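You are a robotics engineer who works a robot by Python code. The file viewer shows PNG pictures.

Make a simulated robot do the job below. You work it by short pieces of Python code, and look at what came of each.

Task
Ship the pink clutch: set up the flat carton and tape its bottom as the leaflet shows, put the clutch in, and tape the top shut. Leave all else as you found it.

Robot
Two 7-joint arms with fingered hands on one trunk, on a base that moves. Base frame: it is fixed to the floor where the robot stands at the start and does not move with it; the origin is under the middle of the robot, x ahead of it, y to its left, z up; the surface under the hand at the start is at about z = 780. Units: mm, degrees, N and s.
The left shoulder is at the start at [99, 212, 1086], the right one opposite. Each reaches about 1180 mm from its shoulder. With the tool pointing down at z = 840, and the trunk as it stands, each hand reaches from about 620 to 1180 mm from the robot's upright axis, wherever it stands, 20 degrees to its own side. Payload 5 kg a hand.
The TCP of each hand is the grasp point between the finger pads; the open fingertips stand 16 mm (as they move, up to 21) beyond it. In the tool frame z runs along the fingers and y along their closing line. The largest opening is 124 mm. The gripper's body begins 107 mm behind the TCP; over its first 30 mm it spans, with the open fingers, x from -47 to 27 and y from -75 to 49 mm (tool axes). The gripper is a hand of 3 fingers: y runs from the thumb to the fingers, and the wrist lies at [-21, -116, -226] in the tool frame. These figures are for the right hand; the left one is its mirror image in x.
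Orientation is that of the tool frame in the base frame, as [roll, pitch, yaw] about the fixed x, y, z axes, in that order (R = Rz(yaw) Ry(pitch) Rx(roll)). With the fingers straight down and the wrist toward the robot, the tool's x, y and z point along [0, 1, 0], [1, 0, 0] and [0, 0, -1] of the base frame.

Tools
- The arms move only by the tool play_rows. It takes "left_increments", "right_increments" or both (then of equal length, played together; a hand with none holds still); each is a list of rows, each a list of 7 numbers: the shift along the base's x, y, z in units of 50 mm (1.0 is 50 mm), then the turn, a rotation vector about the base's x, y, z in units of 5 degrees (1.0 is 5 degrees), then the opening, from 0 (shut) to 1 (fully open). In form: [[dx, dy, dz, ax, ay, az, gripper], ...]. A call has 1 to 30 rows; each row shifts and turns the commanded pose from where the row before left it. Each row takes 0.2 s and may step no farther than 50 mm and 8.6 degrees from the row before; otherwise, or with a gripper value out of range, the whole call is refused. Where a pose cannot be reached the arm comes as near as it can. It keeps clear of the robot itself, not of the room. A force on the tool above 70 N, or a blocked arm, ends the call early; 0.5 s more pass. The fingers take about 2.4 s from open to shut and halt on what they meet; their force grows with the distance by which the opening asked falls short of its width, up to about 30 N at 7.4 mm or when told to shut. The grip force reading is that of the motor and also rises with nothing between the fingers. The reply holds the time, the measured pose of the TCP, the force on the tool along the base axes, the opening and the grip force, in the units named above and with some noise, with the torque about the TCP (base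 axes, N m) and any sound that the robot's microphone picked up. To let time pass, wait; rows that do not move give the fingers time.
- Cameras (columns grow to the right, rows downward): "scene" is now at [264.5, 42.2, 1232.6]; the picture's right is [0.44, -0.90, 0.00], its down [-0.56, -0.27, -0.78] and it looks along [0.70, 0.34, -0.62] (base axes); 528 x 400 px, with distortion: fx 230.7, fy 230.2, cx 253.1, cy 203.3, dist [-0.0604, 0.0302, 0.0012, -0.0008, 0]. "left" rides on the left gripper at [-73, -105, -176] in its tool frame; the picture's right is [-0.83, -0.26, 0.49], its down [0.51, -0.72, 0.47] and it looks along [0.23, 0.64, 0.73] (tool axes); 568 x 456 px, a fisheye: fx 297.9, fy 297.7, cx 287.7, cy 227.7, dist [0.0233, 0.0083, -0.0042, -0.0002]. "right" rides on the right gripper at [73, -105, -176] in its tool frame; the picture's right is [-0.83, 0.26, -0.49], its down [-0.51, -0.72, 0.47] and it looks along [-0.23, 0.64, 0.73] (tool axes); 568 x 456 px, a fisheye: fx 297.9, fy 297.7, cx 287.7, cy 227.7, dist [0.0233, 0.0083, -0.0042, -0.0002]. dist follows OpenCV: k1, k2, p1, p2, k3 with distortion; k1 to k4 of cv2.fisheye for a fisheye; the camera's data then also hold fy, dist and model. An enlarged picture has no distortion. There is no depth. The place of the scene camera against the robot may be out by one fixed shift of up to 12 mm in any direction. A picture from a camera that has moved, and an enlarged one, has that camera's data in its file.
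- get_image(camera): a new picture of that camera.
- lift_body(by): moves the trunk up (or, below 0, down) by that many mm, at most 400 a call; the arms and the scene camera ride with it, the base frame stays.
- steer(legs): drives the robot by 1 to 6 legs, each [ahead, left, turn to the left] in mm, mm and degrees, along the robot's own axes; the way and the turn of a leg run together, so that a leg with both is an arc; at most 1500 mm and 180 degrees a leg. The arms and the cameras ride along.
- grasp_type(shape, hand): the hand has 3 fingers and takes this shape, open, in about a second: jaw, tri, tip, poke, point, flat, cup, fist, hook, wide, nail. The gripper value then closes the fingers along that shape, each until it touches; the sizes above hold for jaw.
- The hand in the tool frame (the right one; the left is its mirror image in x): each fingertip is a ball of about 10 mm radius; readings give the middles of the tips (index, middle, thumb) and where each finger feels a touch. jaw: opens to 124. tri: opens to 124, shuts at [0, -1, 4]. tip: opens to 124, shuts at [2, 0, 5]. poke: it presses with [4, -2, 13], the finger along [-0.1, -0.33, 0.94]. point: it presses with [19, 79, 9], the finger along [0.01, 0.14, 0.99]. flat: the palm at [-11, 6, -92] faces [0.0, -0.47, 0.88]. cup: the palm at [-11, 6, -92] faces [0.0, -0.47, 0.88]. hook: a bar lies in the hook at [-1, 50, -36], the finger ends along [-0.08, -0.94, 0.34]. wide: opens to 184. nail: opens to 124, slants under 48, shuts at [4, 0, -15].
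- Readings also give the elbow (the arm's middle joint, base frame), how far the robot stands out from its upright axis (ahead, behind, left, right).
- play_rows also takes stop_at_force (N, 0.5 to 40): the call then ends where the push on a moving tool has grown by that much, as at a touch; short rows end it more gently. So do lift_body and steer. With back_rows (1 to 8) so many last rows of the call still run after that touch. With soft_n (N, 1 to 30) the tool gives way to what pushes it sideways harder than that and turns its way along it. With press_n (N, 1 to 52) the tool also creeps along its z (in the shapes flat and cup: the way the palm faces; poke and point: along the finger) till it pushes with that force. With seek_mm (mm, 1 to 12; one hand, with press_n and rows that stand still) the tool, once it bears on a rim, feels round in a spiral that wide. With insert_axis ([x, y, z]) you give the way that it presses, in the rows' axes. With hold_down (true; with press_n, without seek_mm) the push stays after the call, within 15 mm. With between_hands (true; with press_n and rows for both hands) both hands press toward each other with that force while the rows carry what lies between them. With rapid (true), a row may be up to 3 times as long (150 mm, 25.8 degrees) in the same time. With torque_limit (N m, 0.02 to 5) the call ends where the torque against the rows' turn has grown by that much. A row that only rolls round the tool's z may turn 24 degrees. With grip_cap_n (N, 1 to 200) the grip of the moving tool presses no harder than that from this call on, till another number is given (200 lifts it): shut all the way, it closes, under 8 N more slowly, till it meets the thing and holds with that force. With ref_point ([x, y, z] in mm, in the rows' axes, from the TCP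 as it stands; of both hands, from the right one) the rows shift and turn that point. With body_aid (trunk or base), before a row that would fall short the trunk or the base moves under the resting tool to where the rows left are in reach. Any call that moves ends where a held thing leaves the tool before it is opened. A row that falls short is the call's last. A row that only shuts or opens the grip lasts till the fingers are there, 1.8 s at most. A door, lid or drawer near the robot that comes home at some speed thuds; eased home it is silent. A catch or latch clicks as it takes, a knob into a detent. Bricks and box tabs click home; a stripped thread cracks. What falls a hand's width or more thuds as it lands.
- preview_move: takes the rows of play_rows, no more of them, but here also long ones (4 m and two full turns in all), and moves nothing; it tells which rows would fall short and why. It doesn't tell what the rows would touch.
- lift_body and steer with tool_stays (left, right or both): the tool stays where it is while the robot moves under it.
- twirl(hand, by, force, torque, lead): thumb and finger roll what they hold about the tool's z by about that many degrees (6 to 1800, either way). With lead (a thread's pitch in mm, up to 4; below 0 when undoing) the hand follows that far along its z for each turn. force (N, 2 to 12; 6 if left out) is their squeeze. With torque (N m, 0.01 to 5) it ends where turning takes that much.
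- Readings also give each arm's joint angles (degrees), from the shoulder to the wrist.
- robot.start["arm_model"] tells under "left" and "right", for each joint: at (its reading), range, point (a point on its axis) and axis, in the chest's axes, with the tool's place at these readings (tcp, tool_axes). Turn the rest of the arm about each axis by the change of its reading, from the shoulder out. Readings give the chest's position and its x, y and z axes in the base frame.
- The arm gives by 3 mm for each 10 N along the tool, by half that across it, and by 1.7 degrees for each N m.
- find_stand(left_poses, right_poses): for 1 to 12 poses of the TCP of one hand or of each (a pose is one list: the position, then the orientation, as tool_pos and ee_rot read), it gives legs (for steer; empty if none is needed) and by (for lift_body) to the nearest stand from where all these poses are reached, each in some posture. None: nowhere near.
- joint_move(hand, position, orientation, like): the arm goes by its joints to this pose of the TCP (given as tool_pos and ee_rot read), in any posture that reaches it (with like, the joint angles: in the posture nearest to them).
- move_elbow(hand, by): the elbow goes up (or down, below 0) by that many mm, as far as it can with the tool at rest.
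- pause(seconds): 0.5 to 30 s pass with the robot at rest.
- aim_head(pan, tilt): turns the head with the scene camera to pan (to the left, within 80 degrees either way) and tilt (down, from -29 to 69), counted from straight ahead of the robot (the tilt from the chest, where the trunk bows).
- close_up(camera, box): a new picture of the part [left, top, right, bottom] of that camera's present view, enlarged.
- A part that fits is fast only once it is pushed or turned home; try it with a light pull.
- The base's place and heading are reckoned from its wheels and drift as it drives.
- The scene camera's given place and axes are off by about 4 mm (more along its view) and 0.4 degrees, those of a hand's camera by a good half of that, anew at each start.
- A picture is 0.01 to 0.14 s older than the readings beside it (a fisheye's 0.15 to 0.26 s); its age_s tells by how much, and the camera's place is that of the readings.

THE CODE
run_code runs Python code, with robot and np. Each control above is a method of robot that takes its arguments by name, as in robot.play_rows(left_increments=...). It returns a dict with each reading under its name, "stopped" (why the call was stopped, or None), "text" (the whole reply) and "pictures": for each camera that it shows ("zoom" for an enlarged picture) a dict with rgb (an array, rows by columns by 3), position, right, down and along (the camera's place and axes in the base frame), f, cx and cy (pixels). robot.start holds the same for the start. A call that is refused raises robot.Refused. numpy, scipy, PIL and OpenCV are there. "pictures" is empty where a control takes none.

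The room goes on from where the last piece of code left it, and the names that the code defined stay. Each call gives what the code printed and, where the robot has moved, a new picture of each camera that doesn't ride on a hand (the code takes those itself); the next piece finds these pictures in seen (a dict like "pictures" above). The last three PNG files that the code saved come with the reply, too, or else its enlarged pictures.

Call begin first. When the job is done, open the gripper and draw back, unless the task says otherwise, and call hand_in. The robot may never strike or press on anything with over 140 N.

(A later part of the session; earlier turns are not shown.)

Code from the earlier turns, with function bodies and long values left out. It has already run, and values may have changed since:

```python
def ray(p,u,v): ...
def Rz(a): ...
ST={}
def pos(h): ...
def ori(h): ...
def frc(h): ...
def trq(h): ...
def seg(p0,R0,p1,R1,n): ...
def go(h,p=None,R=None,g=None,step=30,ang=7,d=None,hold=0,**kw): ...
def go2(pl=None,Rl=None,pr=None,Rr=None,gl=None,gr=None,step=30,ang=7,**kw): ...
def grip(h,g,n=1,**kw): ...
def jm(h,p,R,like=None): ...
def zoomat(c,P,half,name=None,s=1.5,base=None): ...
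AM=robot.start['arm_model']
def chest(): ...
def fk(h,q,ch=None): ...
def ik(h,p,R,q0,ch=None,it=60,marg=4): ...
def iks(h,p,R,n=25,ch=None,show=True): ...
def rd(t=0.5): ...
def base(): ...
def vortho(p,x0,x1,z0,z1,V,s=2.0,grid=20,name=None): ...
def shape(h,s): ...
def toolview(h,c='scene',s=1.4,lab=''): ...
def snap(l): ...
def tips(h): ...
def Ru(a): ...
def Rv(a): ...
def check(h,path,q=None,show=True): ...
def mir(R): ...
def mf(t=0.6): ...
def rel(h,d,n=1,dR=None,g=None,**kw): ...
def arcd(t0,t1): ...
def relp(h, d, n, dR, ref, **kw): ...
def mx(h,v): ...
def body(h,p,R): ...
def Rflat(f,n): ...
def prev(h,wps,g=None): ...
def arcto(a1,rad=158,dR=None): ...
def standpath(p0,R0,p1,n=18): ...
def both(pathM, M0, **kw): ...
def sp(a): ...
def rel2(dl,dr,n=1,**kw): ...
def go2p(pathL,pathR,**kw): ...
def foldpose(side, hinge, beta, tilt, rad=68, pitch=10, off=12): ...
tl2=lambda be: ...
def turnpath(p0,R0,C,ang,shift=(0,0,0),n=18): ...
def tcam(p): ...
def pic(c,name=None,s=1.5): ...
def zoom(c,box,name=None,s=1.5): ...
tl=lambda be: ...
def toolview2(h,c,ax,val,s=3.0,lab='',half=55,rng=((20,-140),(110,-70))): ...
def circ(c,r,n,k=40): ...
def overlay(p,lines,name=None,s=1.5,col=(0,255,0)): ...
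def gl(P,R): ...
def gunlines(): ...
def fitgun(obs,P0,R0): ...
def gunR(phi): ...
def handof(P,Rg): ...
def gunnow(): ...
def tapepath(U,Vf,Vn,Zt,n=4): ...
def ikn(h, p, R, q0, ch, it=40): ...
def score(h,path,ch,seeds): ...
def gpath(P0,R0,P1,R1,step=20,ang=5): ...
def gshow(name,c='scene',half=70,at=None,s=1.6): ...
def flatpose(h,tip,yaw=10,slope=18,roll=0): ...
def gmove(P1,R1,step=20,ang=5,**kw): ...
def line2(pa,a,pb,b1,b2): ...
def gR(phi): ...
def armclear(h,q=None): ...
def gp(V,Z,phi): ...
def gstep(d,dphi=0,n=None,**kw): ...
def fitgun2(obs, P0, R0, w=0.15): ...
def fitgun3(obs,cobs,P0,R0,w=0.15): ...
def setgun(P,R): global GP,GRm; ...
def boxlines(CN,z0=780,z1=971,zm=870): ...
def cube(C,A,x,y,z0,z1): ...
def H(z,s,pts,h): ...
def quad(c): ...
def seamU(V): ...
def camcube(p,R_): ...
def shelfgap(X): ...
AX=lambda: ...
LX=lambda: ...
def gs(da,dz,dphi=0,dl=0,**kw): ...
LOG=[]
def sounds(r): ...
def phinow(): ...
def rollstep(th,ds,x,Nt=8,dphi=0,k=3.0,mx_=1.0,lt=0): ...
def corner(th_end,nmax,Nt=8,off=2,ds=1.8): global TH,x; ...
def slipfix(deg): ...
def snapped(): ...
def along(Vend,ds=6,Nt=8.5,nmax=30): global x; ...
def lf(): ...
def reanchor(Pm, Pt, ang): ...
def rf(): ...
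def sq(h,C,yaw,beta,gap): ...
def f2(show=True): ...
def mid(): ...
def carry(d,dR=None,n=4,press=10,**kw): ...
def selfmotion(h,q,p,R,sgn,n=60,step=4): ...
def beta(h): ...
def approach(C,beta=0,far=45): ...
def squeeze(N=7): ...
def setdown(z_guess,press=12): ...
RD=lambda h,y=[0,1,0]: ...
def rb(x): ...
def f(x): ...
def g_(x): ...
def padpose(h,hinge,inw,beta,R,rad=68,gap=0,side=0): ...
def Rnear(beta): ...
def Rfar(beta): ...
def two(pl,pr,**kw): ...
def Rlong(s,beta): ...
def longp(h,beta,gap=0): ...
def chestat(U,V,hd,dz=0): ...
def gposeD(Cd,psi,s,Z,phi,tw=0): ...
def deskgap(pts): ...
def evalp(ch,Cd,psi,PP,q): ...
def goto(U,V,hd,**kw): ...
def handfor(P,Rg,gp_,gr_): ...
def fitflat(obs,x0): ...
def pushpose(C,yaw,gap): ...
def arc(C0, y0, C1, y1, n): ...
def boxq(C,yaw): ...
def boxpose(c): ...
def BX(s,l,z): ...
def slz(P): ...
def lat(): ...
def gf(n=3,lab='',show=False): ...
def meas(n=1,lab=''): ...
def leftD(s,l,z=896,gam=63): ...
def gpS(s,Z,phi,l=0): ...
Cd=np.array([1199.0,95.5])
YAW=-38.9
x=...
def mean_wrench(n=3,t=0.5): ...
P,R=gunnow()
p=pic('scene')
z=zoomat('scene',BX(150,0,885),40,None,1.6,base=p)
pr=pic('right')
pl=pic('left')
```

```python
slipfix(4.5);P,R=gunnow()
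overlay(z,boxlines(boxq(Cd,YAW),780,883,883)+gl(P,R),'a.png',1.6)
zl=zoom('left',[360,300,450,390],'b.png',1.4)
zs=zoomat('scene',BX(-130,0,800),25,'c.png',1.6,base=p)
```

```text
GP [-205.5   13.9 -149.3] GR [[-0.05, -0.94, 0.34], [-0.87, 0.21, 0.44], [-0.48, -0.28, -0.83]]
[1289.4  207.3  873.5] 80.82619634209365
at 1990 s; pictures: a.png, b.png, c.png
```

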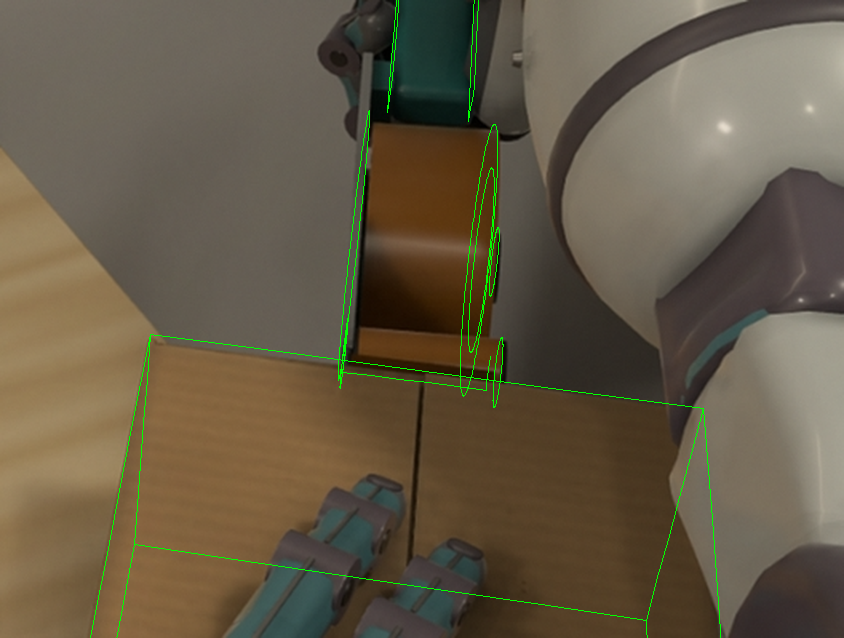

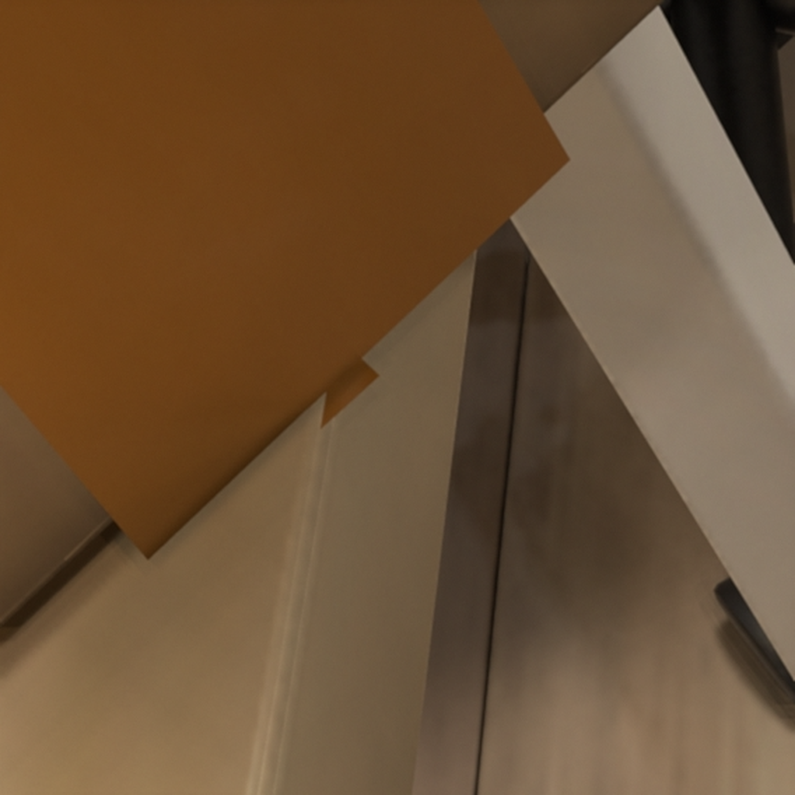

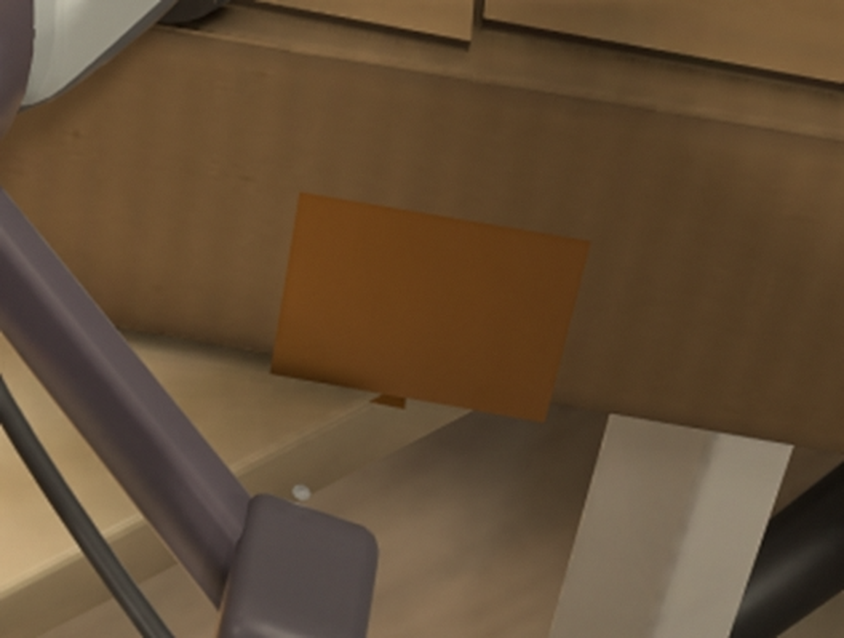

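```python
def tr2(a,b):
    A=np.zeros((3,3));B=np.zeros(3);rs=[]
    for p_,s_,(u,v) in (a,b):
        d=ray(p_,(u+.5)/s_-.5,(v+.5)/s_-.5);M=np.eye(3)-np.outer(d,d);A+=M;B+=M@p_['position'];rs.append((M,p_['position']))
    X=np.linalg.solve(A,B);return slz(X).round(1),round(float(np.linalg.norm(rs[0][0]@(X-rs[0][1]))),1)
for n,a,b in (('sliver low right',(378,376),(405,408)),('sliver top right',(362,358),(406,397)),('tail low left',(148,558),(272,373)),('tail low right',(570,158),(547,422))):
    print(n,tr2((zl,1.4,a),(zs,1.6,b)))
```

```text
sliver low right (array([-129. ,    0.3,  768.7]), 1.4)
sliver top right (array([-127.2,    0.3,  769.2]), 1.4)
tail low left (array([-120.2,  -24. ,  757.2]), 0.1)
tail low right (array([-133. ,   23.4,  779.5]), 1.4)
at 1990 s; pictures: none, as the robot has not moved
```

```python
x,th,tq=meas(2);TH=2.0
corner(90,10,Nt=8,off=2,ds=1.8);print(LOG,ST['right_joint angles'])
```

```text
s 144.0 z 873.8 lat 1.0 phi 80.9 | Fa 8.2 Fz -0.8 N 8.3 dir -6 | gripT 0.55 | L [-0. -2. 18.]
TH 2 s 143.4 z 874.0 lat -0.8 phi 80.9 | Fa 7.5 Fz -0.5 N 7.5 dir -4 | gripT 0.56 | L [ 0. -1. 18.]
TH 3 s 143.4 z 876.4 lat 0.3 phi 80.9 | Fa 8.0 Fz -0.3 N 8.0 dir -2 | gripT 0.58 | L [-0. -2. 18.]
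TH 5 s 143.7 z 877.7 lat -0.3 phi 80.9 | Fa 10.4 Fz -0.8 N 10.4 dir -5 | gripT 0.63 | L [ 1. -3. 17.]
TH 2 s 143.6 z 880.2 lat -1.2 phi 80.9 | Fa 8.6 Fz -0.6 N 8.6 dir -4 | gripT 0.58 | L [ 1. -1. 18.]
TH 3 s 143.3 z 880.6 lat -0.5 phi 80.9 | Fa 8.7 Fz -0.4 N 8.7 dir -2 | gripT 0.53 | L [ 1. -1. 18.]
TH 5 s 139.8 z 886.9 lat -2.9 phi 81.2 | Fa 1.4 Fz 1.0 N 1.7 dir 34 | gripT 0.15 | L [-1. -4. 19.]
TH 5 s 141.4 z 886.7 lat -3.2 phi 81.3 | Fa 1.2 Fz 1.1 N 1.7 dir 43 | gripT 0.09 | L [-1. -3. 16.]
TH 5 s 139.0 z 885.8 lat -2.1 phi 81.4 | Fa 1.3 Fz 1.6 N 2.1 dir 51 | gripT 0.01 | L [ 1. -1. 18.]
   >> heard: rip
TH 5 s 138.2 z 886.5 lat -0.4 phi 81.6 | Fa 2.8 Fz 2.1 N 3.5 dir 36 | gripT 0.02 | L [ 1.  1. 18.]
TH 20 s 135.4 z 890.8 lat 0.7 phi 74.0 | Fa 1.4 Fz 2.6 N 3.0 dir 62 | gripT -0.11 | L [ 1. -0. 17.]
[('heard: rip', [1289.6, 207.0, 881.7]), ('heard: rip', [1285.0, 203.6, 886.6])] [73.7, 9.8, 12.5, 56.3, 17.4, -82.2, 115.5]
at 2008 s; pictures: scene
```

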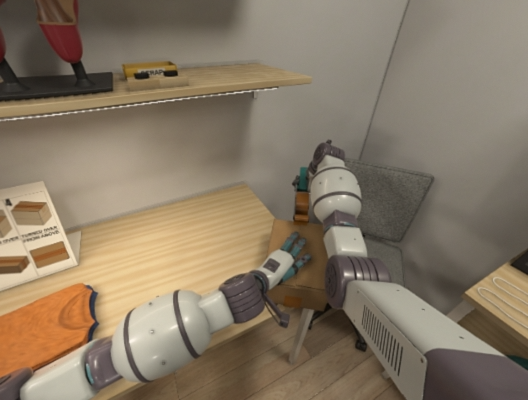

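```python
TH=45.0
corner(90,6,Nt=6.5,off=2,ds=0);print(LOG,ST['right_joint angles'])
```

```text
TH 45 s 134.2 z 890.6 lat 1.3 phi 66.3 | Fa 0.8 Fz 3.1 N 3.2 dir 75 | gripT -0.28 | L [-0.  0. 17.]
TH 60 s 134.7 z 889.1 lat -0.4 phi 58.1 | Fa 2.9 Fz 3.7 N 4.7 dir 53 | gripT -0.21 | L [ 1. -0. 18.]
TH 60 s 134.9 z 888.8 lat -0.0 phi 50.3 | Fa 1.0 Fz 3.8 N 3.9 dir 75 | gripT -0.37 | L [-0. -3. 16.]
TH 75 s 133.8 z 889.1 lat -0.1 phi 42.1 | Fa 0.8 Fz 4.1 N 4.2 dir 79 | gripT -0.34 | L [-1. -4. 17.]
TH 86 s 133.5 z 890.9 lat 1.1 phi 34.2 | Fa -0.1 Fz 3.8 N 3.8 dir 91 | gripT -0.41 | L [-0. -3. 17.]
TH 90 s 133.7 z 889.9 lat 0.4 phi 26.5 | Fa 1.8 Fz 6.7 N 7.0 dir 75 | gripT -0.41 | L [-0. -2. 16.]
[('heard: rip', [1289.6, 207.0, 881.7]), ('heard: rip', [1285.0, 203.6, 886.6])] [53.2, 12.8, 4.5, 96.9, 16.8, -55.8, 114.9]
at 2022 s; pictures: scene
```

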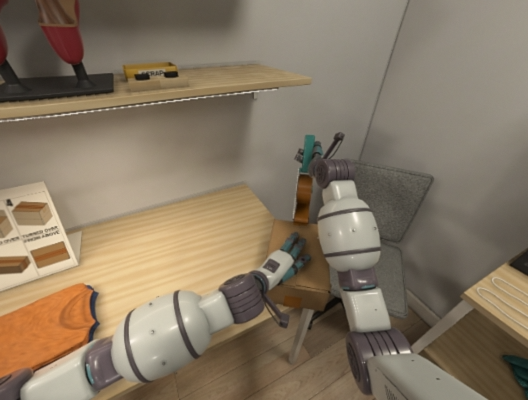

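```python
for i in range(3):
    r=rollstep(88,0,x,Nt=7.5,dphi=max(-7.5,5-phinow()),k=5,mx_=0.8);x,th,tq=meas(2)
    if r['stopped'] or snapped():break
P,R=gunnow();p=pic('scene');z=zoomat('scene',BX(110,0,930),45,None,1.6,base=p)
overlay(z,boxlines(boxq(Cd,YAW),780,883,883)+gl(P,R),'a.png',1.6)
pl=pic('left');overlay(pl,gl(P,R),'c.png',1.6);print(LOG)
```

```text
s 133.6 z 890.8 lat -0.2 phi 19.0 | Fa 2.1 Fz 8.4 N 8.7 dir 76 | gripT -0.44 | L [ 0.  0. 20.]
 s 134.8 z 890.5 lat 0.2 phi 11.6 | Fa 1.2 Fz 7.8 N 7.9 dir 81 | gripT -0.44 | L [-1. -3. 16.]
 s 133.0 z 892.3 lat 1.8 phi 5.0 | Fa 0.8 Fz 10.7 N 10.8 dir 86 | gripT -0.47 | L [ 0. -1. 16.]
[('heard: rip', [1289.6, 207.0, 881.7]), ('heard: rip', [1285.0, 203.6, 886.6])]
at 2028 s; pictures: scene, a.png, c.png
```

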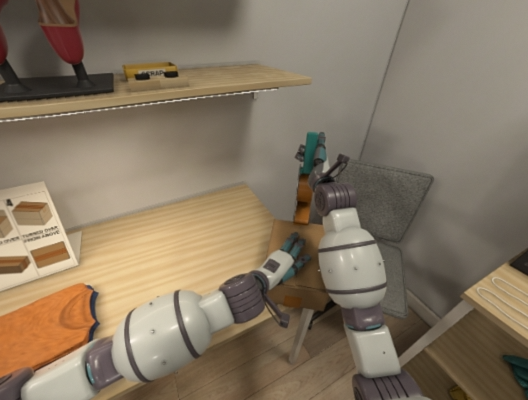

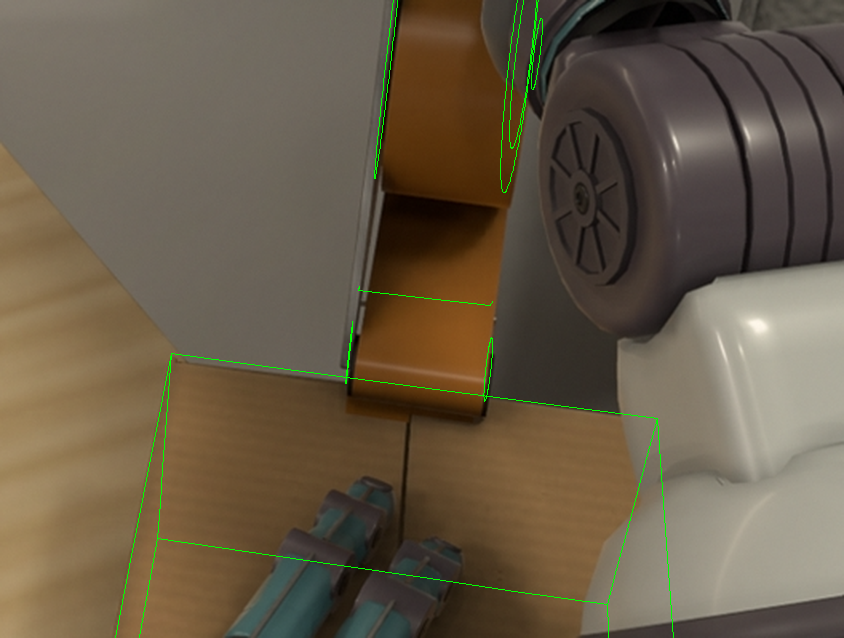

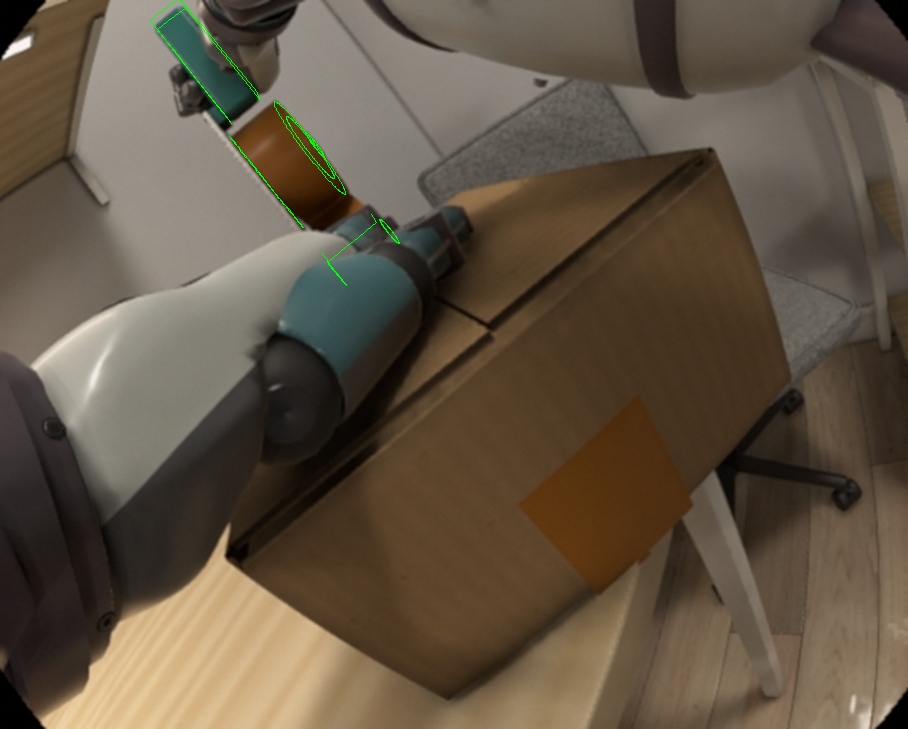

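```python
z=zoomat('scene',BX(118,0,885),16,'a.png',1.6,base=p)
```

```text
at 2028 s; pictures: a.png
```

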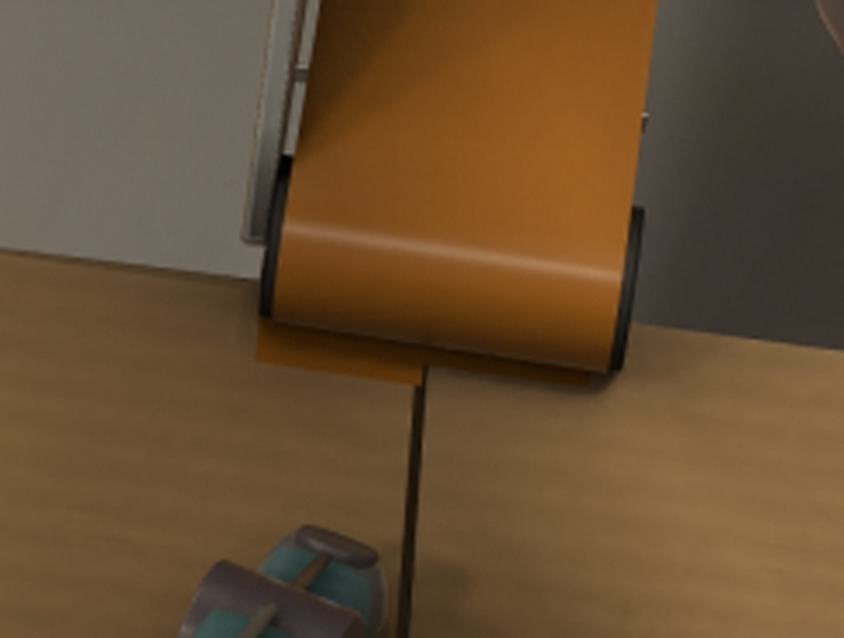

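```python
slipfix(-3.6)
def along(send,ds=6,Nt=8.5,nmax=30,phi=None,lt=0):
    global x
    for i in range(nmax):
        s=slz(gunnow()[0])[0]
        if s<=send+1:break
        dphi=0 if phi is None else float(np.clip(phi-phinow(),-2,2))
        r=rollstep(90,min(ds,s-send) if x[1]>6.3 else 0,x,Nt=Nt,k=5,mx_=1.0,dphi=dphi if abs(dphi)>0.6 else 0,lt=lt);x,th,tq=meas(1)
        if r['stopped'] or snapped() or abs(tq)>0.65 or x[1]>15: print('break');break
LOG.clear();x,th,tq=meas(2)
along(84,ds=4,phi=3,lt=-1.5);print(LOG)
P,R=gunnow();p=pic('scene');z=zoomat('scene',BX(80,0,900),30,None,1.6,base=p)
overlay(z,gl(P,R),'a.png',1.6)
```

```text
GP [-203.8    1.7 -155.1] GR [[0.01, -0.94, 0.34], [-0.89, 0.15, 0.44], [-0.47, -0.31, -0.83]]
[1275.6  187.7  896.1] 8.643310574158845
 s 120.2 z 896.0 lat 1.9 phi 8.5 | Fa 0.7 Fz 9.3 N 9.3 dir 86 | gripT -0.48 | L [-1. -3. 15.]
 s 115.8 z 896.7 lat 1.2 phi 6.3 | Fa 1.0 Fz 10.4 N 10.4 dir 84 | gripT -0.33 | L [-0.  0. 18.]
 s 113.6 z 896.4 lat -0.2 phi 4.2 | Fa 1.4 Fz 9.6 N 9.7 dir 82 | gripT -0.25 | L [-0. -2. 16.]
 s 111.2 z 897.0 lat 0.7 phi 2.8 | Fa 1.5 Fz 9.3 N 9.4 dir 81 | gripT -0.26 | L [-0. -2. 17.]
 s 106.2 z 896.9 lat -1.9 phi 2.8 | Fa 1.0 Fz 9.8 N 9.8 dir 84 | gripT -0.19 | L [ 1. -1. 16.]
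   >> heard: rip
 s 103.0 z 896.3 lat -1.9 phi 2.7 | Fa 0.8 Fz 8.4 N 8.5 dir 85 | gripT -0.21 | L [-1. -0. 18.]
 s 97.1 z 897.0 lat -1.2 phi 2.9 | Fa 1.2 Fz 9.5 N 9.5 dir 83 | gripT -0.24 | L [-1. -1. 17.]
 s 95.5 z 895.2 lat -0.2 phi 2.8 | Fa 1.3 Fz 8.9 N 9.0 dir 82 | gripT -0.18 | L [-0. -0. 18.]
 s 92.2 z 895.7 lat -2.0 phi 2.7 | Fa 1.1 Fz 7.2 N 7.3 dir 81 | gripT -0.17 | L [-0. -1. 17.]
 s 86.7 z 895.6 lat -1.6 phi 2.8 | Fa 1.3 Fz 9.5 N 9.6 dir 82 | gripT -0.21 | L [ 1. -2. 17.]
   >> heard: rip
 s 84.2 z 895.8 lat -2.7 phi 2.9 | Fa 0.6 Fz 7.4 N 7.4 dir 86 | gripT -0.27 | L [ 1.  0. 17.]
[('heard: rip', [1262.3, 176.8, 896.4]), ('heard: rip', [1250.4, 162.8, 895.8])]
at 2042 s; pictures: scene, a.png
```

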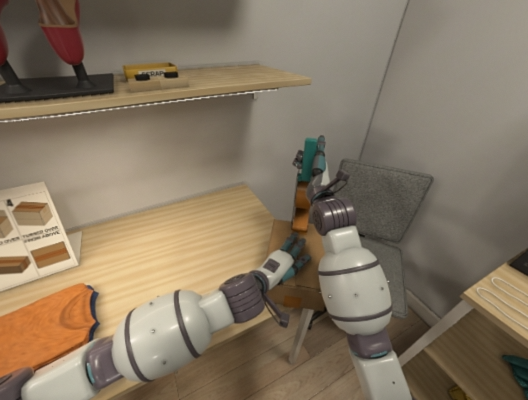

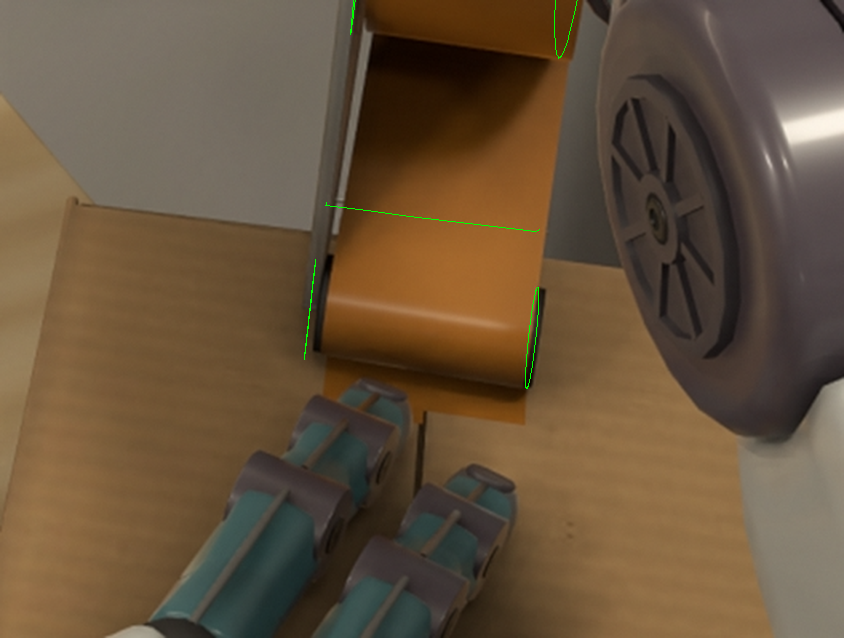

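```python
p1,R1=leftD(45,-70,925,gam=50);p2,R2=leftD(45,-70,893,gam=50)
p0,R0=pos('left')+[0,0,40]-AX()*6,ori('left')
check('left',seg(pos('left'),R0,p0,R0,3)+seg(p0,R0,p1,R1,8)+seg(p1,R1,p2,R2,3))
r=rel('left',[0,0,18]-AX()*2,6,quiet=True);x,th,tq=meas(1)
r=rel('left',[0,0,22]-AX()*6,5,quiet=True);x,th,tq=meas(1);print([slz(t).round() for t in tips('left')])
p=pic('scene');z=zoomat('scene',BX(0,0,883),70,'a.png',1.6,base=p);pl=pic('left','b.png',1.6)
```

```text
check left err 0.3 margin 27 q [ 86.  37. -89. 107.  45. -25.  21.] elbow [ 443.   73. 1076.]
 s 83.0 z 897.0 lat -1.8 phi 3.1 | Fa 1.1 Fz 10.0 N 10.1 dir 84 | gripT -0.21 | L [ 0. -0.  4.]
 s 83.4 z 896.9 lat -1.3 phi 3.1 | Fa 1.1 Fz 9.4 N 9.5 dir 84 | gripT -0.30 | L [0. 1. 0.]
[array([ 27.,  15., 914.]), array([ 51., -11., 913.]), array([-37.,  28., 923.])]
at 2047 s; pictures: scene, a.png, b.png
```

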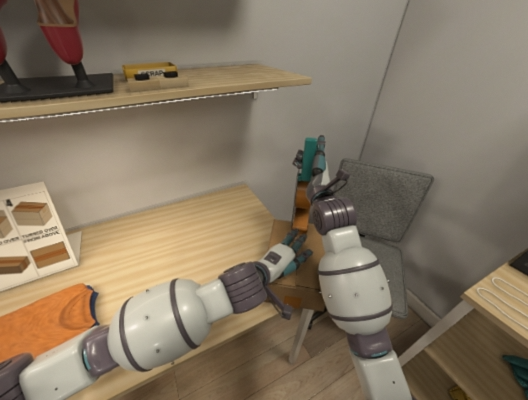

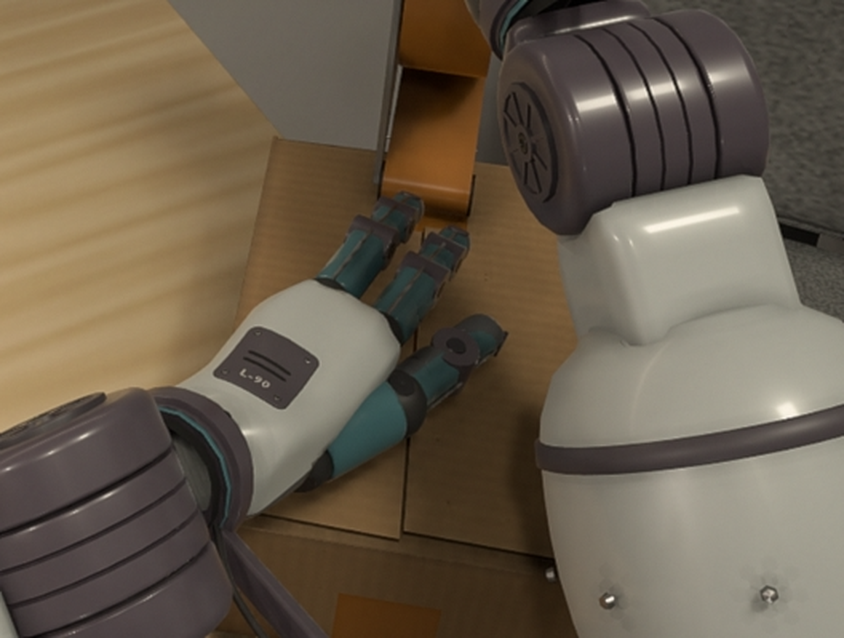

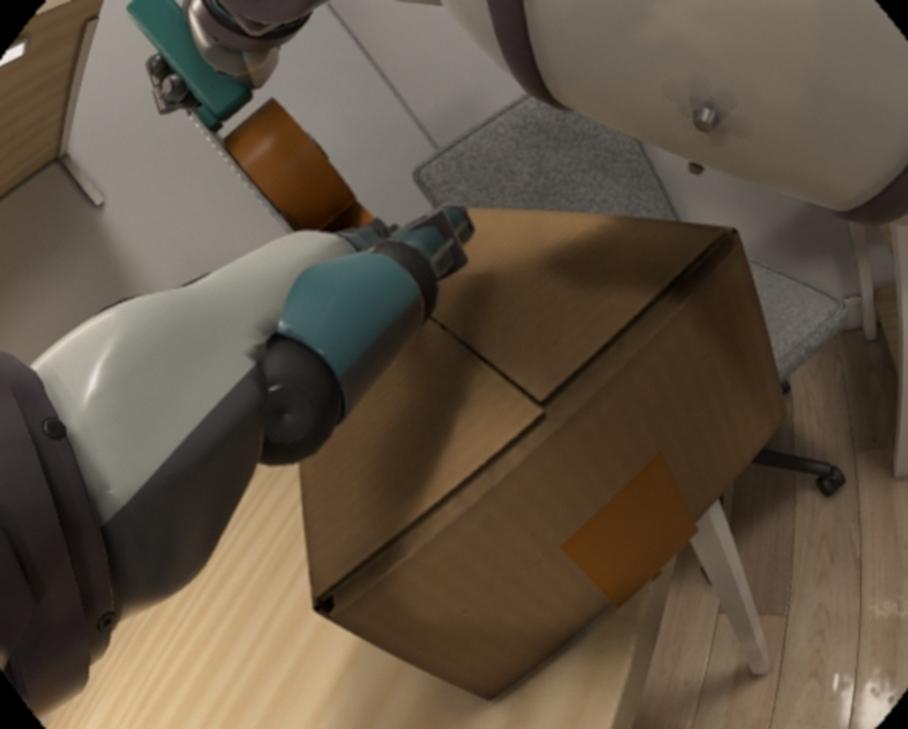

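```python
def boxdist(X):
    S=np.array([slz(x_) for x_ in np.atleast_2d(X)]);return np.linalg.norm(S-np.clip(S,[-131,-92,780],[131,92,883]),axis=1).min()
for p_,R_ in ((pos('left'),ori('left')),(p1,R1),(p2,R2)):
    c=p_+R_@[-73,-105,-176];print('cam',slz(c).round(),boxdist(c).round(),'tips',[slz(p_+R_@t).round() for t in np.array(ST['left_fingertips'])])
q=np.array(ST['right_joint angles'])
for s_ in (80,40,0,-40,-70):
    q,e,a,pts=ik('right',*handof(*gpS(s_,896,3)),q);print(s_,q.round(),'forearm gap',boxdist(np.linspace(pts[3],pts[5],20)).round(),slz(pts[3]).round(),slz(pts[5]).round())
```

```text
cam [-238.  -17.  969.] 137.0 tips [array([ 27.,  15., 914.]), array([ 51., -11., 913.]), array([-37.,  28., 923.])]
cam [-221. -178.  984.] 160.0 tips [array([ 14., -53., 928.]), array([ 46., -69., 927.]), array([-50., -64., 937.])]
cam [-221. -178.  952.] 142.0 tips [array([ 14., -53., 896.]), array([ 46., -69., 895.]), array([-50., -64., 905.])]
80 [ 37.  12.   3. 116.   8. -33. 114.] forearm gap 110.0 [-379.  228.  822.] [ -49.   69. 1071.]
40 [ 33.  10.   3. 122.   6. -35. 114.] forearm gap 125.0 [-412.  227.  811.] [ -89.   69. 1071.]
0 [ 29.   8.   3. 127.   4. -36. 114.] forearm gap 144.0 [-445.  226.  803.] [-129.   69. 1071.]
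-40 [ 26.   7.   2. 132.   3. -37. 114.] forearm gap 167.0 [-480.  225.  797.] [-169.   69. 1071.]
-70 [ 22.   5.   1. 135.   1. -38. 114.] forearm gap 186.0 [-508.  224.  794.] [-199.   69. 1071.]
at 2047 s; pictures: none, as the robot has not moved
```

```python
p1,R1=leftD(40,-72,922,gam=50)
r=go('left',p1,R1,step=12,ang=3,quiet=True);print(r['stopped'],frc('left'))
r=rel('left',[0,0,-24],6,quiet=True)
def leftpress(N,n=12):
    for i in range(n):
        rd(0.5);f=frc('left')[2]
        if f>N-1.2:break
        rel('left',[0,0,-float(np.clip((N-f)*0.8,1.5,4))],2,quiet=True)
    print('left',frc('left'),[slz(t).round() for t in tips('left')])
leftpress(10)
x,th,tq=meas(2)
along(-42,ds=6,phi=3,lt=-1.5,nmax=32);print(LOG)
P,R=gunnow();p=pic('scene');z=zoomat('scene',BX(0,0,883),70,None,1.6,base=p)
overlay(z,boxlines(boxq(Cd,YAW),780,883,883)+gl(P,R),'a.png',1.6)
```

```text
None [-0.2  0.   0.9]
left [0.6 0.3 9.3] [array([ 10., -57., 893.]), array([ 40., -72., 892.]), array([-56., -67., 899.])]
 s 83.3 z 896.5 lat -2.0 phi 3.0 | Fa 1.6 Fz 10.7 N 10.8 dir 81 | gripT -0.25 | L [ 0.  3. 10.]
 s 78.8 z 895.9 lat -1.2 phi 3.0 | Fa 1.8 Fz 11.3 N 11.4 dir 81 | gripT -0.26 | L [1. 1. 9.]
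 s 72.8 z 895.4 lat -1.0 phi 2.9 | Fa 1.4 Fz 9.6 N 9.7 dir 82 | gripT -0.28 | L [0. 2. 9.]
 s 66.8 z 896.5 lat -1.3 phi 2.9 | Fa 0.7 Fz 9.0 N 9.0 dir 85 | gripT -0.22 | L [ 1.  2. 10.]
   >> heard: rip
 s 60.5 z 897.1 lat -2.3 phi 2.9 | Fa 1.0 Fz 8.1 N 8.2 dir 83 | gripT -0.22 | L [-1.  1.  9.]
 s 55.5 z 897.2 lat -0.9 phi 3.0 | Fa 1.9 Fz 9.6 N 9.7 dir 79 | gripT -0.23 | L [ 0.  2. 10.]
 s 49.3 z 897.4 lat -1.9 phi 2.7 | Fa 1.0 Fz 6.7 N 6.8 dir 81 | gripT -0.24 | L [ 1.  2. 10.]
   >> heard: rip
 s 41.8 z 896.3 lat -1.9 phi 2.8 | Fa 1.0 Fz 8.3 N 8.4 dir 83 | gripT -0.14 | L [0. 2. 9.]
 s 38.3 z 895.8 lat -2.2 phi 2.9 | Fa 1.3 Fz 9.5 N 9.6 dir 82 | gripT -0.25 | L [ 0.  2. 10.]
 s 30.7 z 895.2 lat -1.4 phi 2.8 | Fa 0.8 Fz 8.4 N 8.5 dir 85 | gripT -0.21 | L [-0.  1. 10.]
 s 25.2 z 895.0 lat -2.4 phi 2.9 | Fa 0.6 Fz 8.1 N 8.1 dir 86 | gripT -0.23 | L [ 1.  1. 10.]
   >> heard: rip
 s 18.6 z 895.9 lat -0.7 phi 2.8 | Fa 0.7 Fz 6.9 N 6.9 dir 85 | gripT -0.21 | L [ 1.  1. 10.]
 s 12.5 z 894.2 lat -1.3 phi 3.0 | Fa 0.8 Fz 9.5 N 9.6 dir 85 | gripT -0.20 | L [1. 1. 9.]
 s 6.2 z 896.3 lat -1.7 phi 2.9 | Fa 0.9 Fz 7.7 N 7.7 dir 83 | gripT -0.24 | L [ 0.  1. 10.]
   >> heard: rip
 s -0.9 z 895.9 lat -1.8 phi 3.0 | Fa 0.9 Fz 8.8 N 8.8 dir 84 | gripT -0.22 | L [-0. -0.  8.]
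 s -6.3 z 895.4 lat -1.8 phi 3.0 | Fa 1.6 Fz 9.5 N 9.7 dir 81 | gripT -0.21 | L [ 1.  1. 10.]
 s -10.6 z 895.6 lat -1.4 phi 2.8 | Fa 1.0 Fz 8.5 N 8.5 dir 84 | gripT -0.19 | L [-0.  2.  9.]
 s -17.3 z 896.6 lat -1.3 phi 2.9 | Fa 1.5 Fz 9.2 N 9.4 dir 81 | gripT -0.23 | L [ 0.  0. 10.]
   >> heard: rip
 s -23.5 z 896.1 lat -1.1 phi 2.9 | Fa 0.6 Fz 7.0 N 7.0 dir 85 | gripT -0.22 | L [-0.  1.  9.]
 s -29.9 z 894.7 lat -0.7 phi 2.9 | Fa 1.5 Fz 9.6 N 9.7 dir 81 | gripT -0.24 | L [0. 0. 9.]
 s -36.3 z 895.6 lat -0.6 phi 2.9 | Fa 1.4 Fz 10.1 N 10.2 dir 82 | gripT -0.19 | L [-0.  1.  9.]
 s -42.0 z 895.6 lat -2.1 phi 2.8 | Fa 1.2 Fz 7.5 N 7.6 dir 81 | gripT -0.25 | L [ 0.  1. 10.]
[('heard: rip', [1262.3, 176.8, 896.4]), ('heard: rip', [1250.4, 162.8, 895.8]), ('heard: rip', [1235.3, 144.1, 897.1]), ('heard: rip', [1224.1, 129.4, 896.3]), ('heard: rip', [1210.0, 110.4, 895.9]), ('heard: rip', [1197.0, 95.8, 895.9]), ('heard: rip', [1183.5, 78.0, 896.0])]
at 2085 s; pictures: scene, a.png
```

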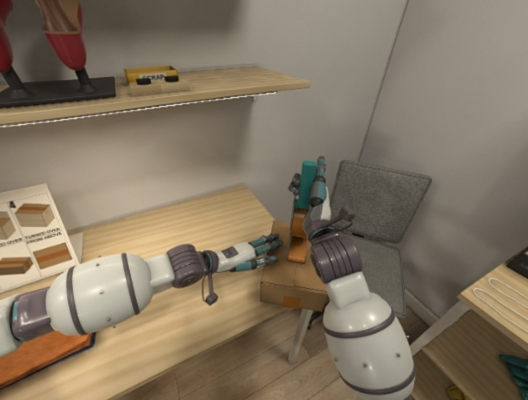

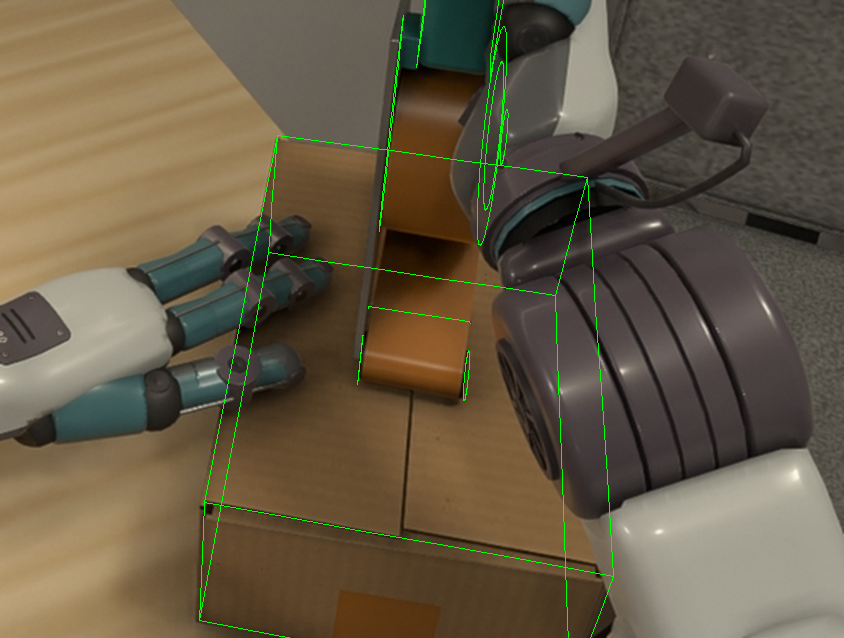

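```python
def chest_at(U,V,hd):
    b=base();c,Rc=chest();Q=Rz(hd-b[2]);return np.r_[U,V,0]+Q@(c-np.r_[b[:2],0]),Q@Rc
WPB=[gpS(-42,896,3),gpS(-130,895,3),gpS(-140,890,-50),gpS(-142,886,-104),gpS(-143,822,-100),gpS(-147,822,-36)]
def evalstand(B,show=False):
    ch=chest_at(*B);out=[]
    for h,path in (('right',[handof(*WPB[0])]+sum([gpath(*a,*b,20,8) for a,b in zip(WPB[:-1],WPB[1:])],[])),('left',[(pos('left'),ori('left')),leftD(95,-12,893,gam=55)])):
        q=np.array(ST[h+'_joint angles']);rg=np.array(AM[h]['range']);w=0;mm=99;Q=[]
        for p_,R_ in path:
            q,e,a,pts=ik(h,p_,R_,q,ch);w=max(w,e,3*a);m=np.minimum(q-rg[:,0],rg[:,1]-q);mm=min(mm,m.min());Q.append((q,pts))
        out+=[round(w,1),round(mm)]
        if show:
            for q,pts in Q[::max(1,len(Q)//8)]+[Q[-1]]:print(h,q.round(),'elbow',(ch[1].T@(pts[3]-ch[0])).round(),pts[3].round())
    return out
print(base())
for B in ((786,-452,74.6),(760,-540,74.6),(740,-600,74.6),(790,-660,77),(750,-640,74.6),(700,-600,72),(720,-560,74.6)):print(B,evalstand(B))
evalstand((740,-600,74.6),True)
```

```text
[ 786.1 -452.3   74.6]
(786, -452, 74.6) [np.float64(8.5), 4, np.float64(0.0), 38]
(760, -540, 74.6) [np.float64(0.2), 5, np.float64(0.1), 46]
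(740, -600, 74.6) [np.float64(0.2), 5, np.float64(0.1), 15]
(790, -660, 77) [np.float64(0.2), 6, np.float64(0.1), 4]
(750, -640, 74.6) [np.float64(0.2), 5, np.float64(0.2), 5]
(700, -600, 72) [np.float64(0.2), 4, np.float64(0.1), 18]
(720, -560, 74.6) [np.float64(0.2), 4, np.float64(0.1), 40]
right [ 41.  13.  -4. 110.  -4. -31. 126.] elbow [ 351. -313. -332.] [1102. -459.  844.]
right [ 34.  10.  -5. 119.  -7. -34. 125.] elbow [ 313. -292. -372.] [1068. -502.  823.]
right [ 21.   3.  -4. 124. -21.  -6. 122.] elbow [ 227. -232. -432.] [ 982. -586.  801.]
right [ 12.  -7.   1. 117. -26.  40. 110.] elbow [ 155. -157. -457.] [ 890. -639.  807.]
right [ 14.  -5.   2. 100. -27.  81.  93.] elbow [ 174. -171. -453.] [ 908. -624.  804.]
right [ 22.  -1.   2.  83. -33. 108.  78.] elbow [ 230. -202. -431.] [ 955. -574.  801.]
right [ 19.  -3.   2.  83. -29. 102.  83.] elbow [ 209. -188. -440.] [ 935. -593.  801.]
right [ 11.  -8.   3. 105. -25.  63. 102.] elbow [ 146. -150. -459.] [ 881. -646.  809.]
right [ 12.  -7.   1. 115. -25.  29. 114.] elbow [ 153. -157. -458.] [ 889. -641.  808.]
left [ 115.   19. -132.   81.   79.   11.   17.] elbow [450. 339. 170.] [ 551.   -6. 1266.]
left [  99.   17. -104.   76.   64.  -12.   18.] elbow [483. 322.  64.] [ 564.  -22. 1155.]
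left [  99.   17. -104.   76.   64.  -12.   18.] elbow [483. 322.  64.] [ 564.  -22. 1155.]
at 2085 s; pictures: none, as the robot has not moved
```

```python
res=[]
for U in (620,680,740,800,860):
  for V in (-540,-600,-660):
    for hd in (62,74.6,86):
        ch=chest_at(U,V,hd)
        q=np.array([14,-5,2,100,-27,81,93.]);m1=[]
        for A in (gpS(-42,896,3),gpS(-130,895,3),gpS(-142,886,-104),gpS(-143,822,-100),gpS(-147,822,-36)):
            q,e,m,pts=ikn('right',*handof(*A),q,ch,25);m1.append(m if e<3 else -e)
            if abs(A[0][2]-886)<1:q6=q.copy()
        ql,e,m,pts=ikn('left',*leftD(95,-12,893,gam=55),np.array(ST['left_joint angles']),ch,25);ml=m if e<3 else -e
        res.append((round(min(m1+[ml])),U,V,hd,np.round(m1).tolist(),round(ml),q6.round().tolist()))
res.sort(reverse=True)
for r_ in res[:14]:print(r_)
```

```text
(18, 860, -600, 74.6, [20.0, 18.0, 20.0, 20.0, 28.0], 55, [21.0, 6.0, -21.0, 87.0, -28.0, 95.0, 59.0])
(18, 860, -660, 86, [21.0, 18.0, 20.0, 19.0, 29.0], 37, [22.0, 6.0, -10.0, 85.0, -27.0, 95.0, 59.0])
(17, 860, -540, 62, [19.0, 17.0, 19.0, 20.0, 27.0], 39, [21.0, 7.0, -32.0, 88.0, -29.0, 96.0, 60.0])
(17, 800, -540, 62, [24.0, 19.0, 17.0, 17.0, 27.0], 44, [23.0, 10.0, -30.0, 88.0, -24.0, 98.0, 62.0])
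(17, 800, -600, 74.6, [25.0, 21.0, 18.0, 17.0, 28.0], 48, [22.0, 10.0, -18.0, 86.0, -24.0, 97.0, 61.0])
(17, 800, -660, 86, [27.0, 21.0, 18.0, 17.0, 30.0], 30, [23.0, 10.0, -8.0, 84.0, -23.0, 97.0, 61.0])
(16, 860, -660, 74.6, [18.0, 16.0, 19.0, 19.0, 28.0], 52, [28.0, 4.0, -21.0, 79.0, -28.0, 96.0, 59.0])
(16, 800, -600, 62, [21.0, 18.0, 17.0, 16.0, 33.0], 52, [30.0, 7.0, -31.0, 80.0, -24.0, 98.0, 62.0])
(16, 800, -660, 74.6, [23.0, 19.0, 17.0, 16.0, 32.0], 45, [29.0, 8.0, -19.0, 78.0, -24.0, 98.0, 61.0])
(15, 860, -600, 62, [16.0, 15.0, 19.0, 19.0, 29.0], 48, [28.0, 3.0, -33.0, 81.0, -28.0, 96.0, 60.0])
(15, 800, -600, 86, [26.0, 15.0, 18.0, 17.0, 24.0], 34, [15.0, 11.0, -7.0, 91.0, -23.0, 97.0, 60.0])
(14, 860, -600, 86, [22.0, 14.0, 20.0, 20.0, 24.0], 41, [15.0, 7.0, -10.0, 92.0, -27.0, 95.0, 58.0])
(14, 800, -660, 62, [18.0, 16.0, 16.0, 14.0, 30.0], 57, [36.0, 3.0, -32.0, 71.0, -24.0, 99.0, 61.0])
(14, 740, -540, 74.6, [26.0, 15.0, 15.0, 14.0, 23.0], 43, [17.0, 16.0, -15.0, 91.0, -19.0, 100.0, 63.0])
at 2085 s; pictures: none, as the robot has not moved
```

```python
along(-53,ds=5,phi=3,lt=-1.5);print(len(LOG))
r=rel('left',[0,0,26],6,quiet=True)
r=gs(0,4.0);x,th,tq=meas(2)
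r=goto(810,-600,74.6,tool_stays='both');x,th,tq=meas(2);print(ST['right_joint angles'],ST['left_joint angles'],[slz(t).round() for t in tips('left')],LOG[7:])
P,R=gunnow();p=pic('scene','b.png',2);z=zoomat('scene',BX(0,0,883),60,None,1.6,base=p)
overlay(z,boxlines(boxq(Cd,YAW),780,883,883)+gl(P,R)+[[[1000,-7,780],[1270,-7,780],[1270,400,780]]],'a.png',1.6)
```

```text
>> heard: rip
 s -45.2 z 896.0 lat -0.2 phi 2.9 | Fa 1.0 Fz 9.5 N 9.5 dir 84 | gripT -0.18 | L [-0.  0. 10.]
 s -49.8 z 895.6 lat -2.3 phi 2.9 | Fa 1.3 Fz 9.4 N 9.5 dir 82 | gripT -0.19 | L [-0. -1. 10.]
 s -54.7 z 897.0 lat -2.2 phi 2.9 | Fa 1.0 Fz 7.2 N 7.3 dir 82 | gripT -0.25 | L [-1. -0. 10.]
8
 s -48.6 z 896.0 lat -4.1 phi 2.1 | Fa 0.2 Fz 1.3 N 1.3 dir 80 | gripT -0.09 | L [-1.  0. -0.]
None [ 811.9 -602.3   74.6]
 s -48.5 z 896.5 lat -2.1 phi 1.9 | Fa 0.2 Fz 0.7 N 0.7 dir 74 | gripT -0.14 | L [ 1. -0. -1.]
[38.2, 4.1, -7.2, 113.9, -12.2, -32.3, 124.1] [97.4, 35.3, -99.6, 88.5, 101.3, -14.5, -27.6] [array([ 12., -56., 910.]), array([ 43., -70., 908.]), array([-53., -65., 917.])] [('heard: rip', [1170.3, 60.5, 895.9])]
at 2098 s; pictures: scene, b.png, a.png
```

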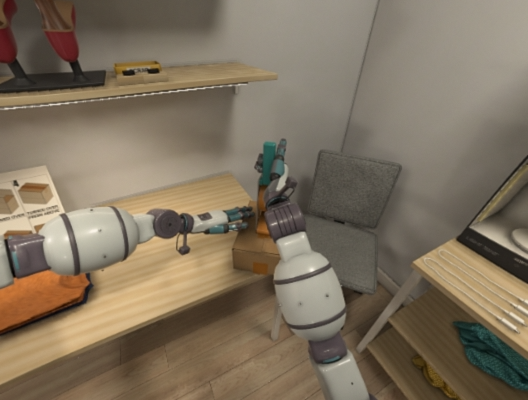

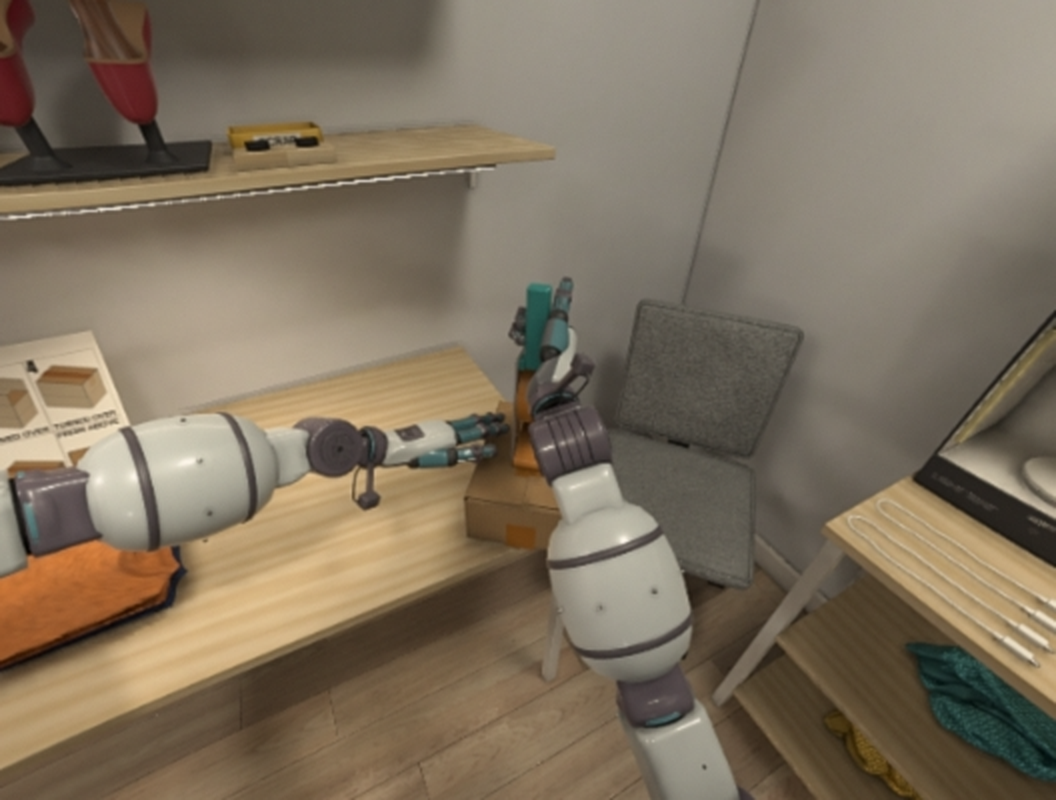

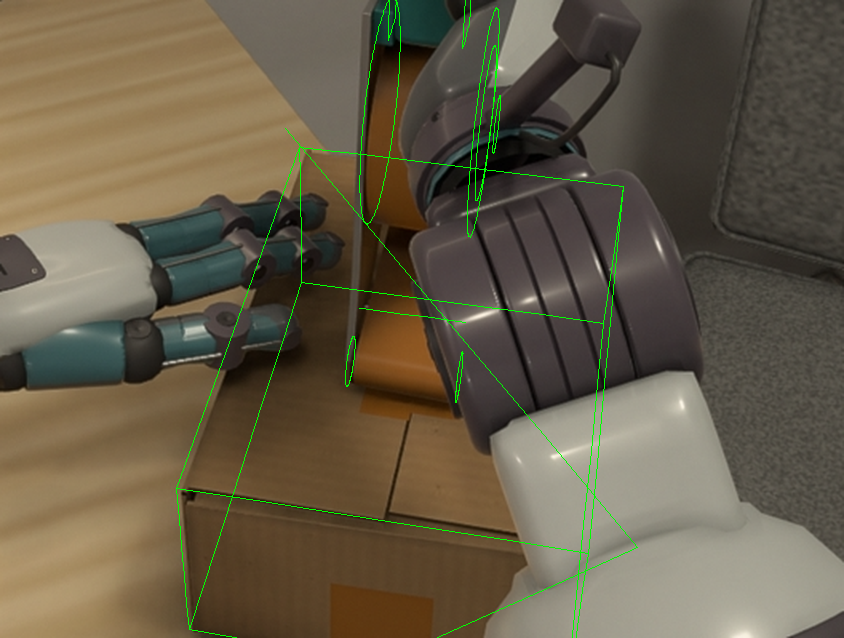

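```python
a=H(z,1.6,[(387,514),(410,416),(183,495),(303,152)],883);print([slz(np.r_[x_,0])[:2].round(1) for x_ in a])
b=H(z,1.6,[(192,627)],780);print(slz(np.r_[b[0],0]))
c=H(z,1.6,[(205,0),(321,150)],780);print('desk edge',c)
pl=pic('left');overlay(pl,boxlines(boxq(Cd,YAW),780,883,883)+gl(P,R)+[[BX(-130,0,883),BX(130,0,883)]],'b.png',1.6)
```

```text
[array([-124.9,    3.1]), array([-65. ,   3.6]), array([-132.3,  -87.6]), array([125. , -88.8])]
[-127.1  -90.6    0. ]
desk edge [[1288.4  577.9]
 [1280.2  366.8]]
at 2098 s; pictures: b.png
```

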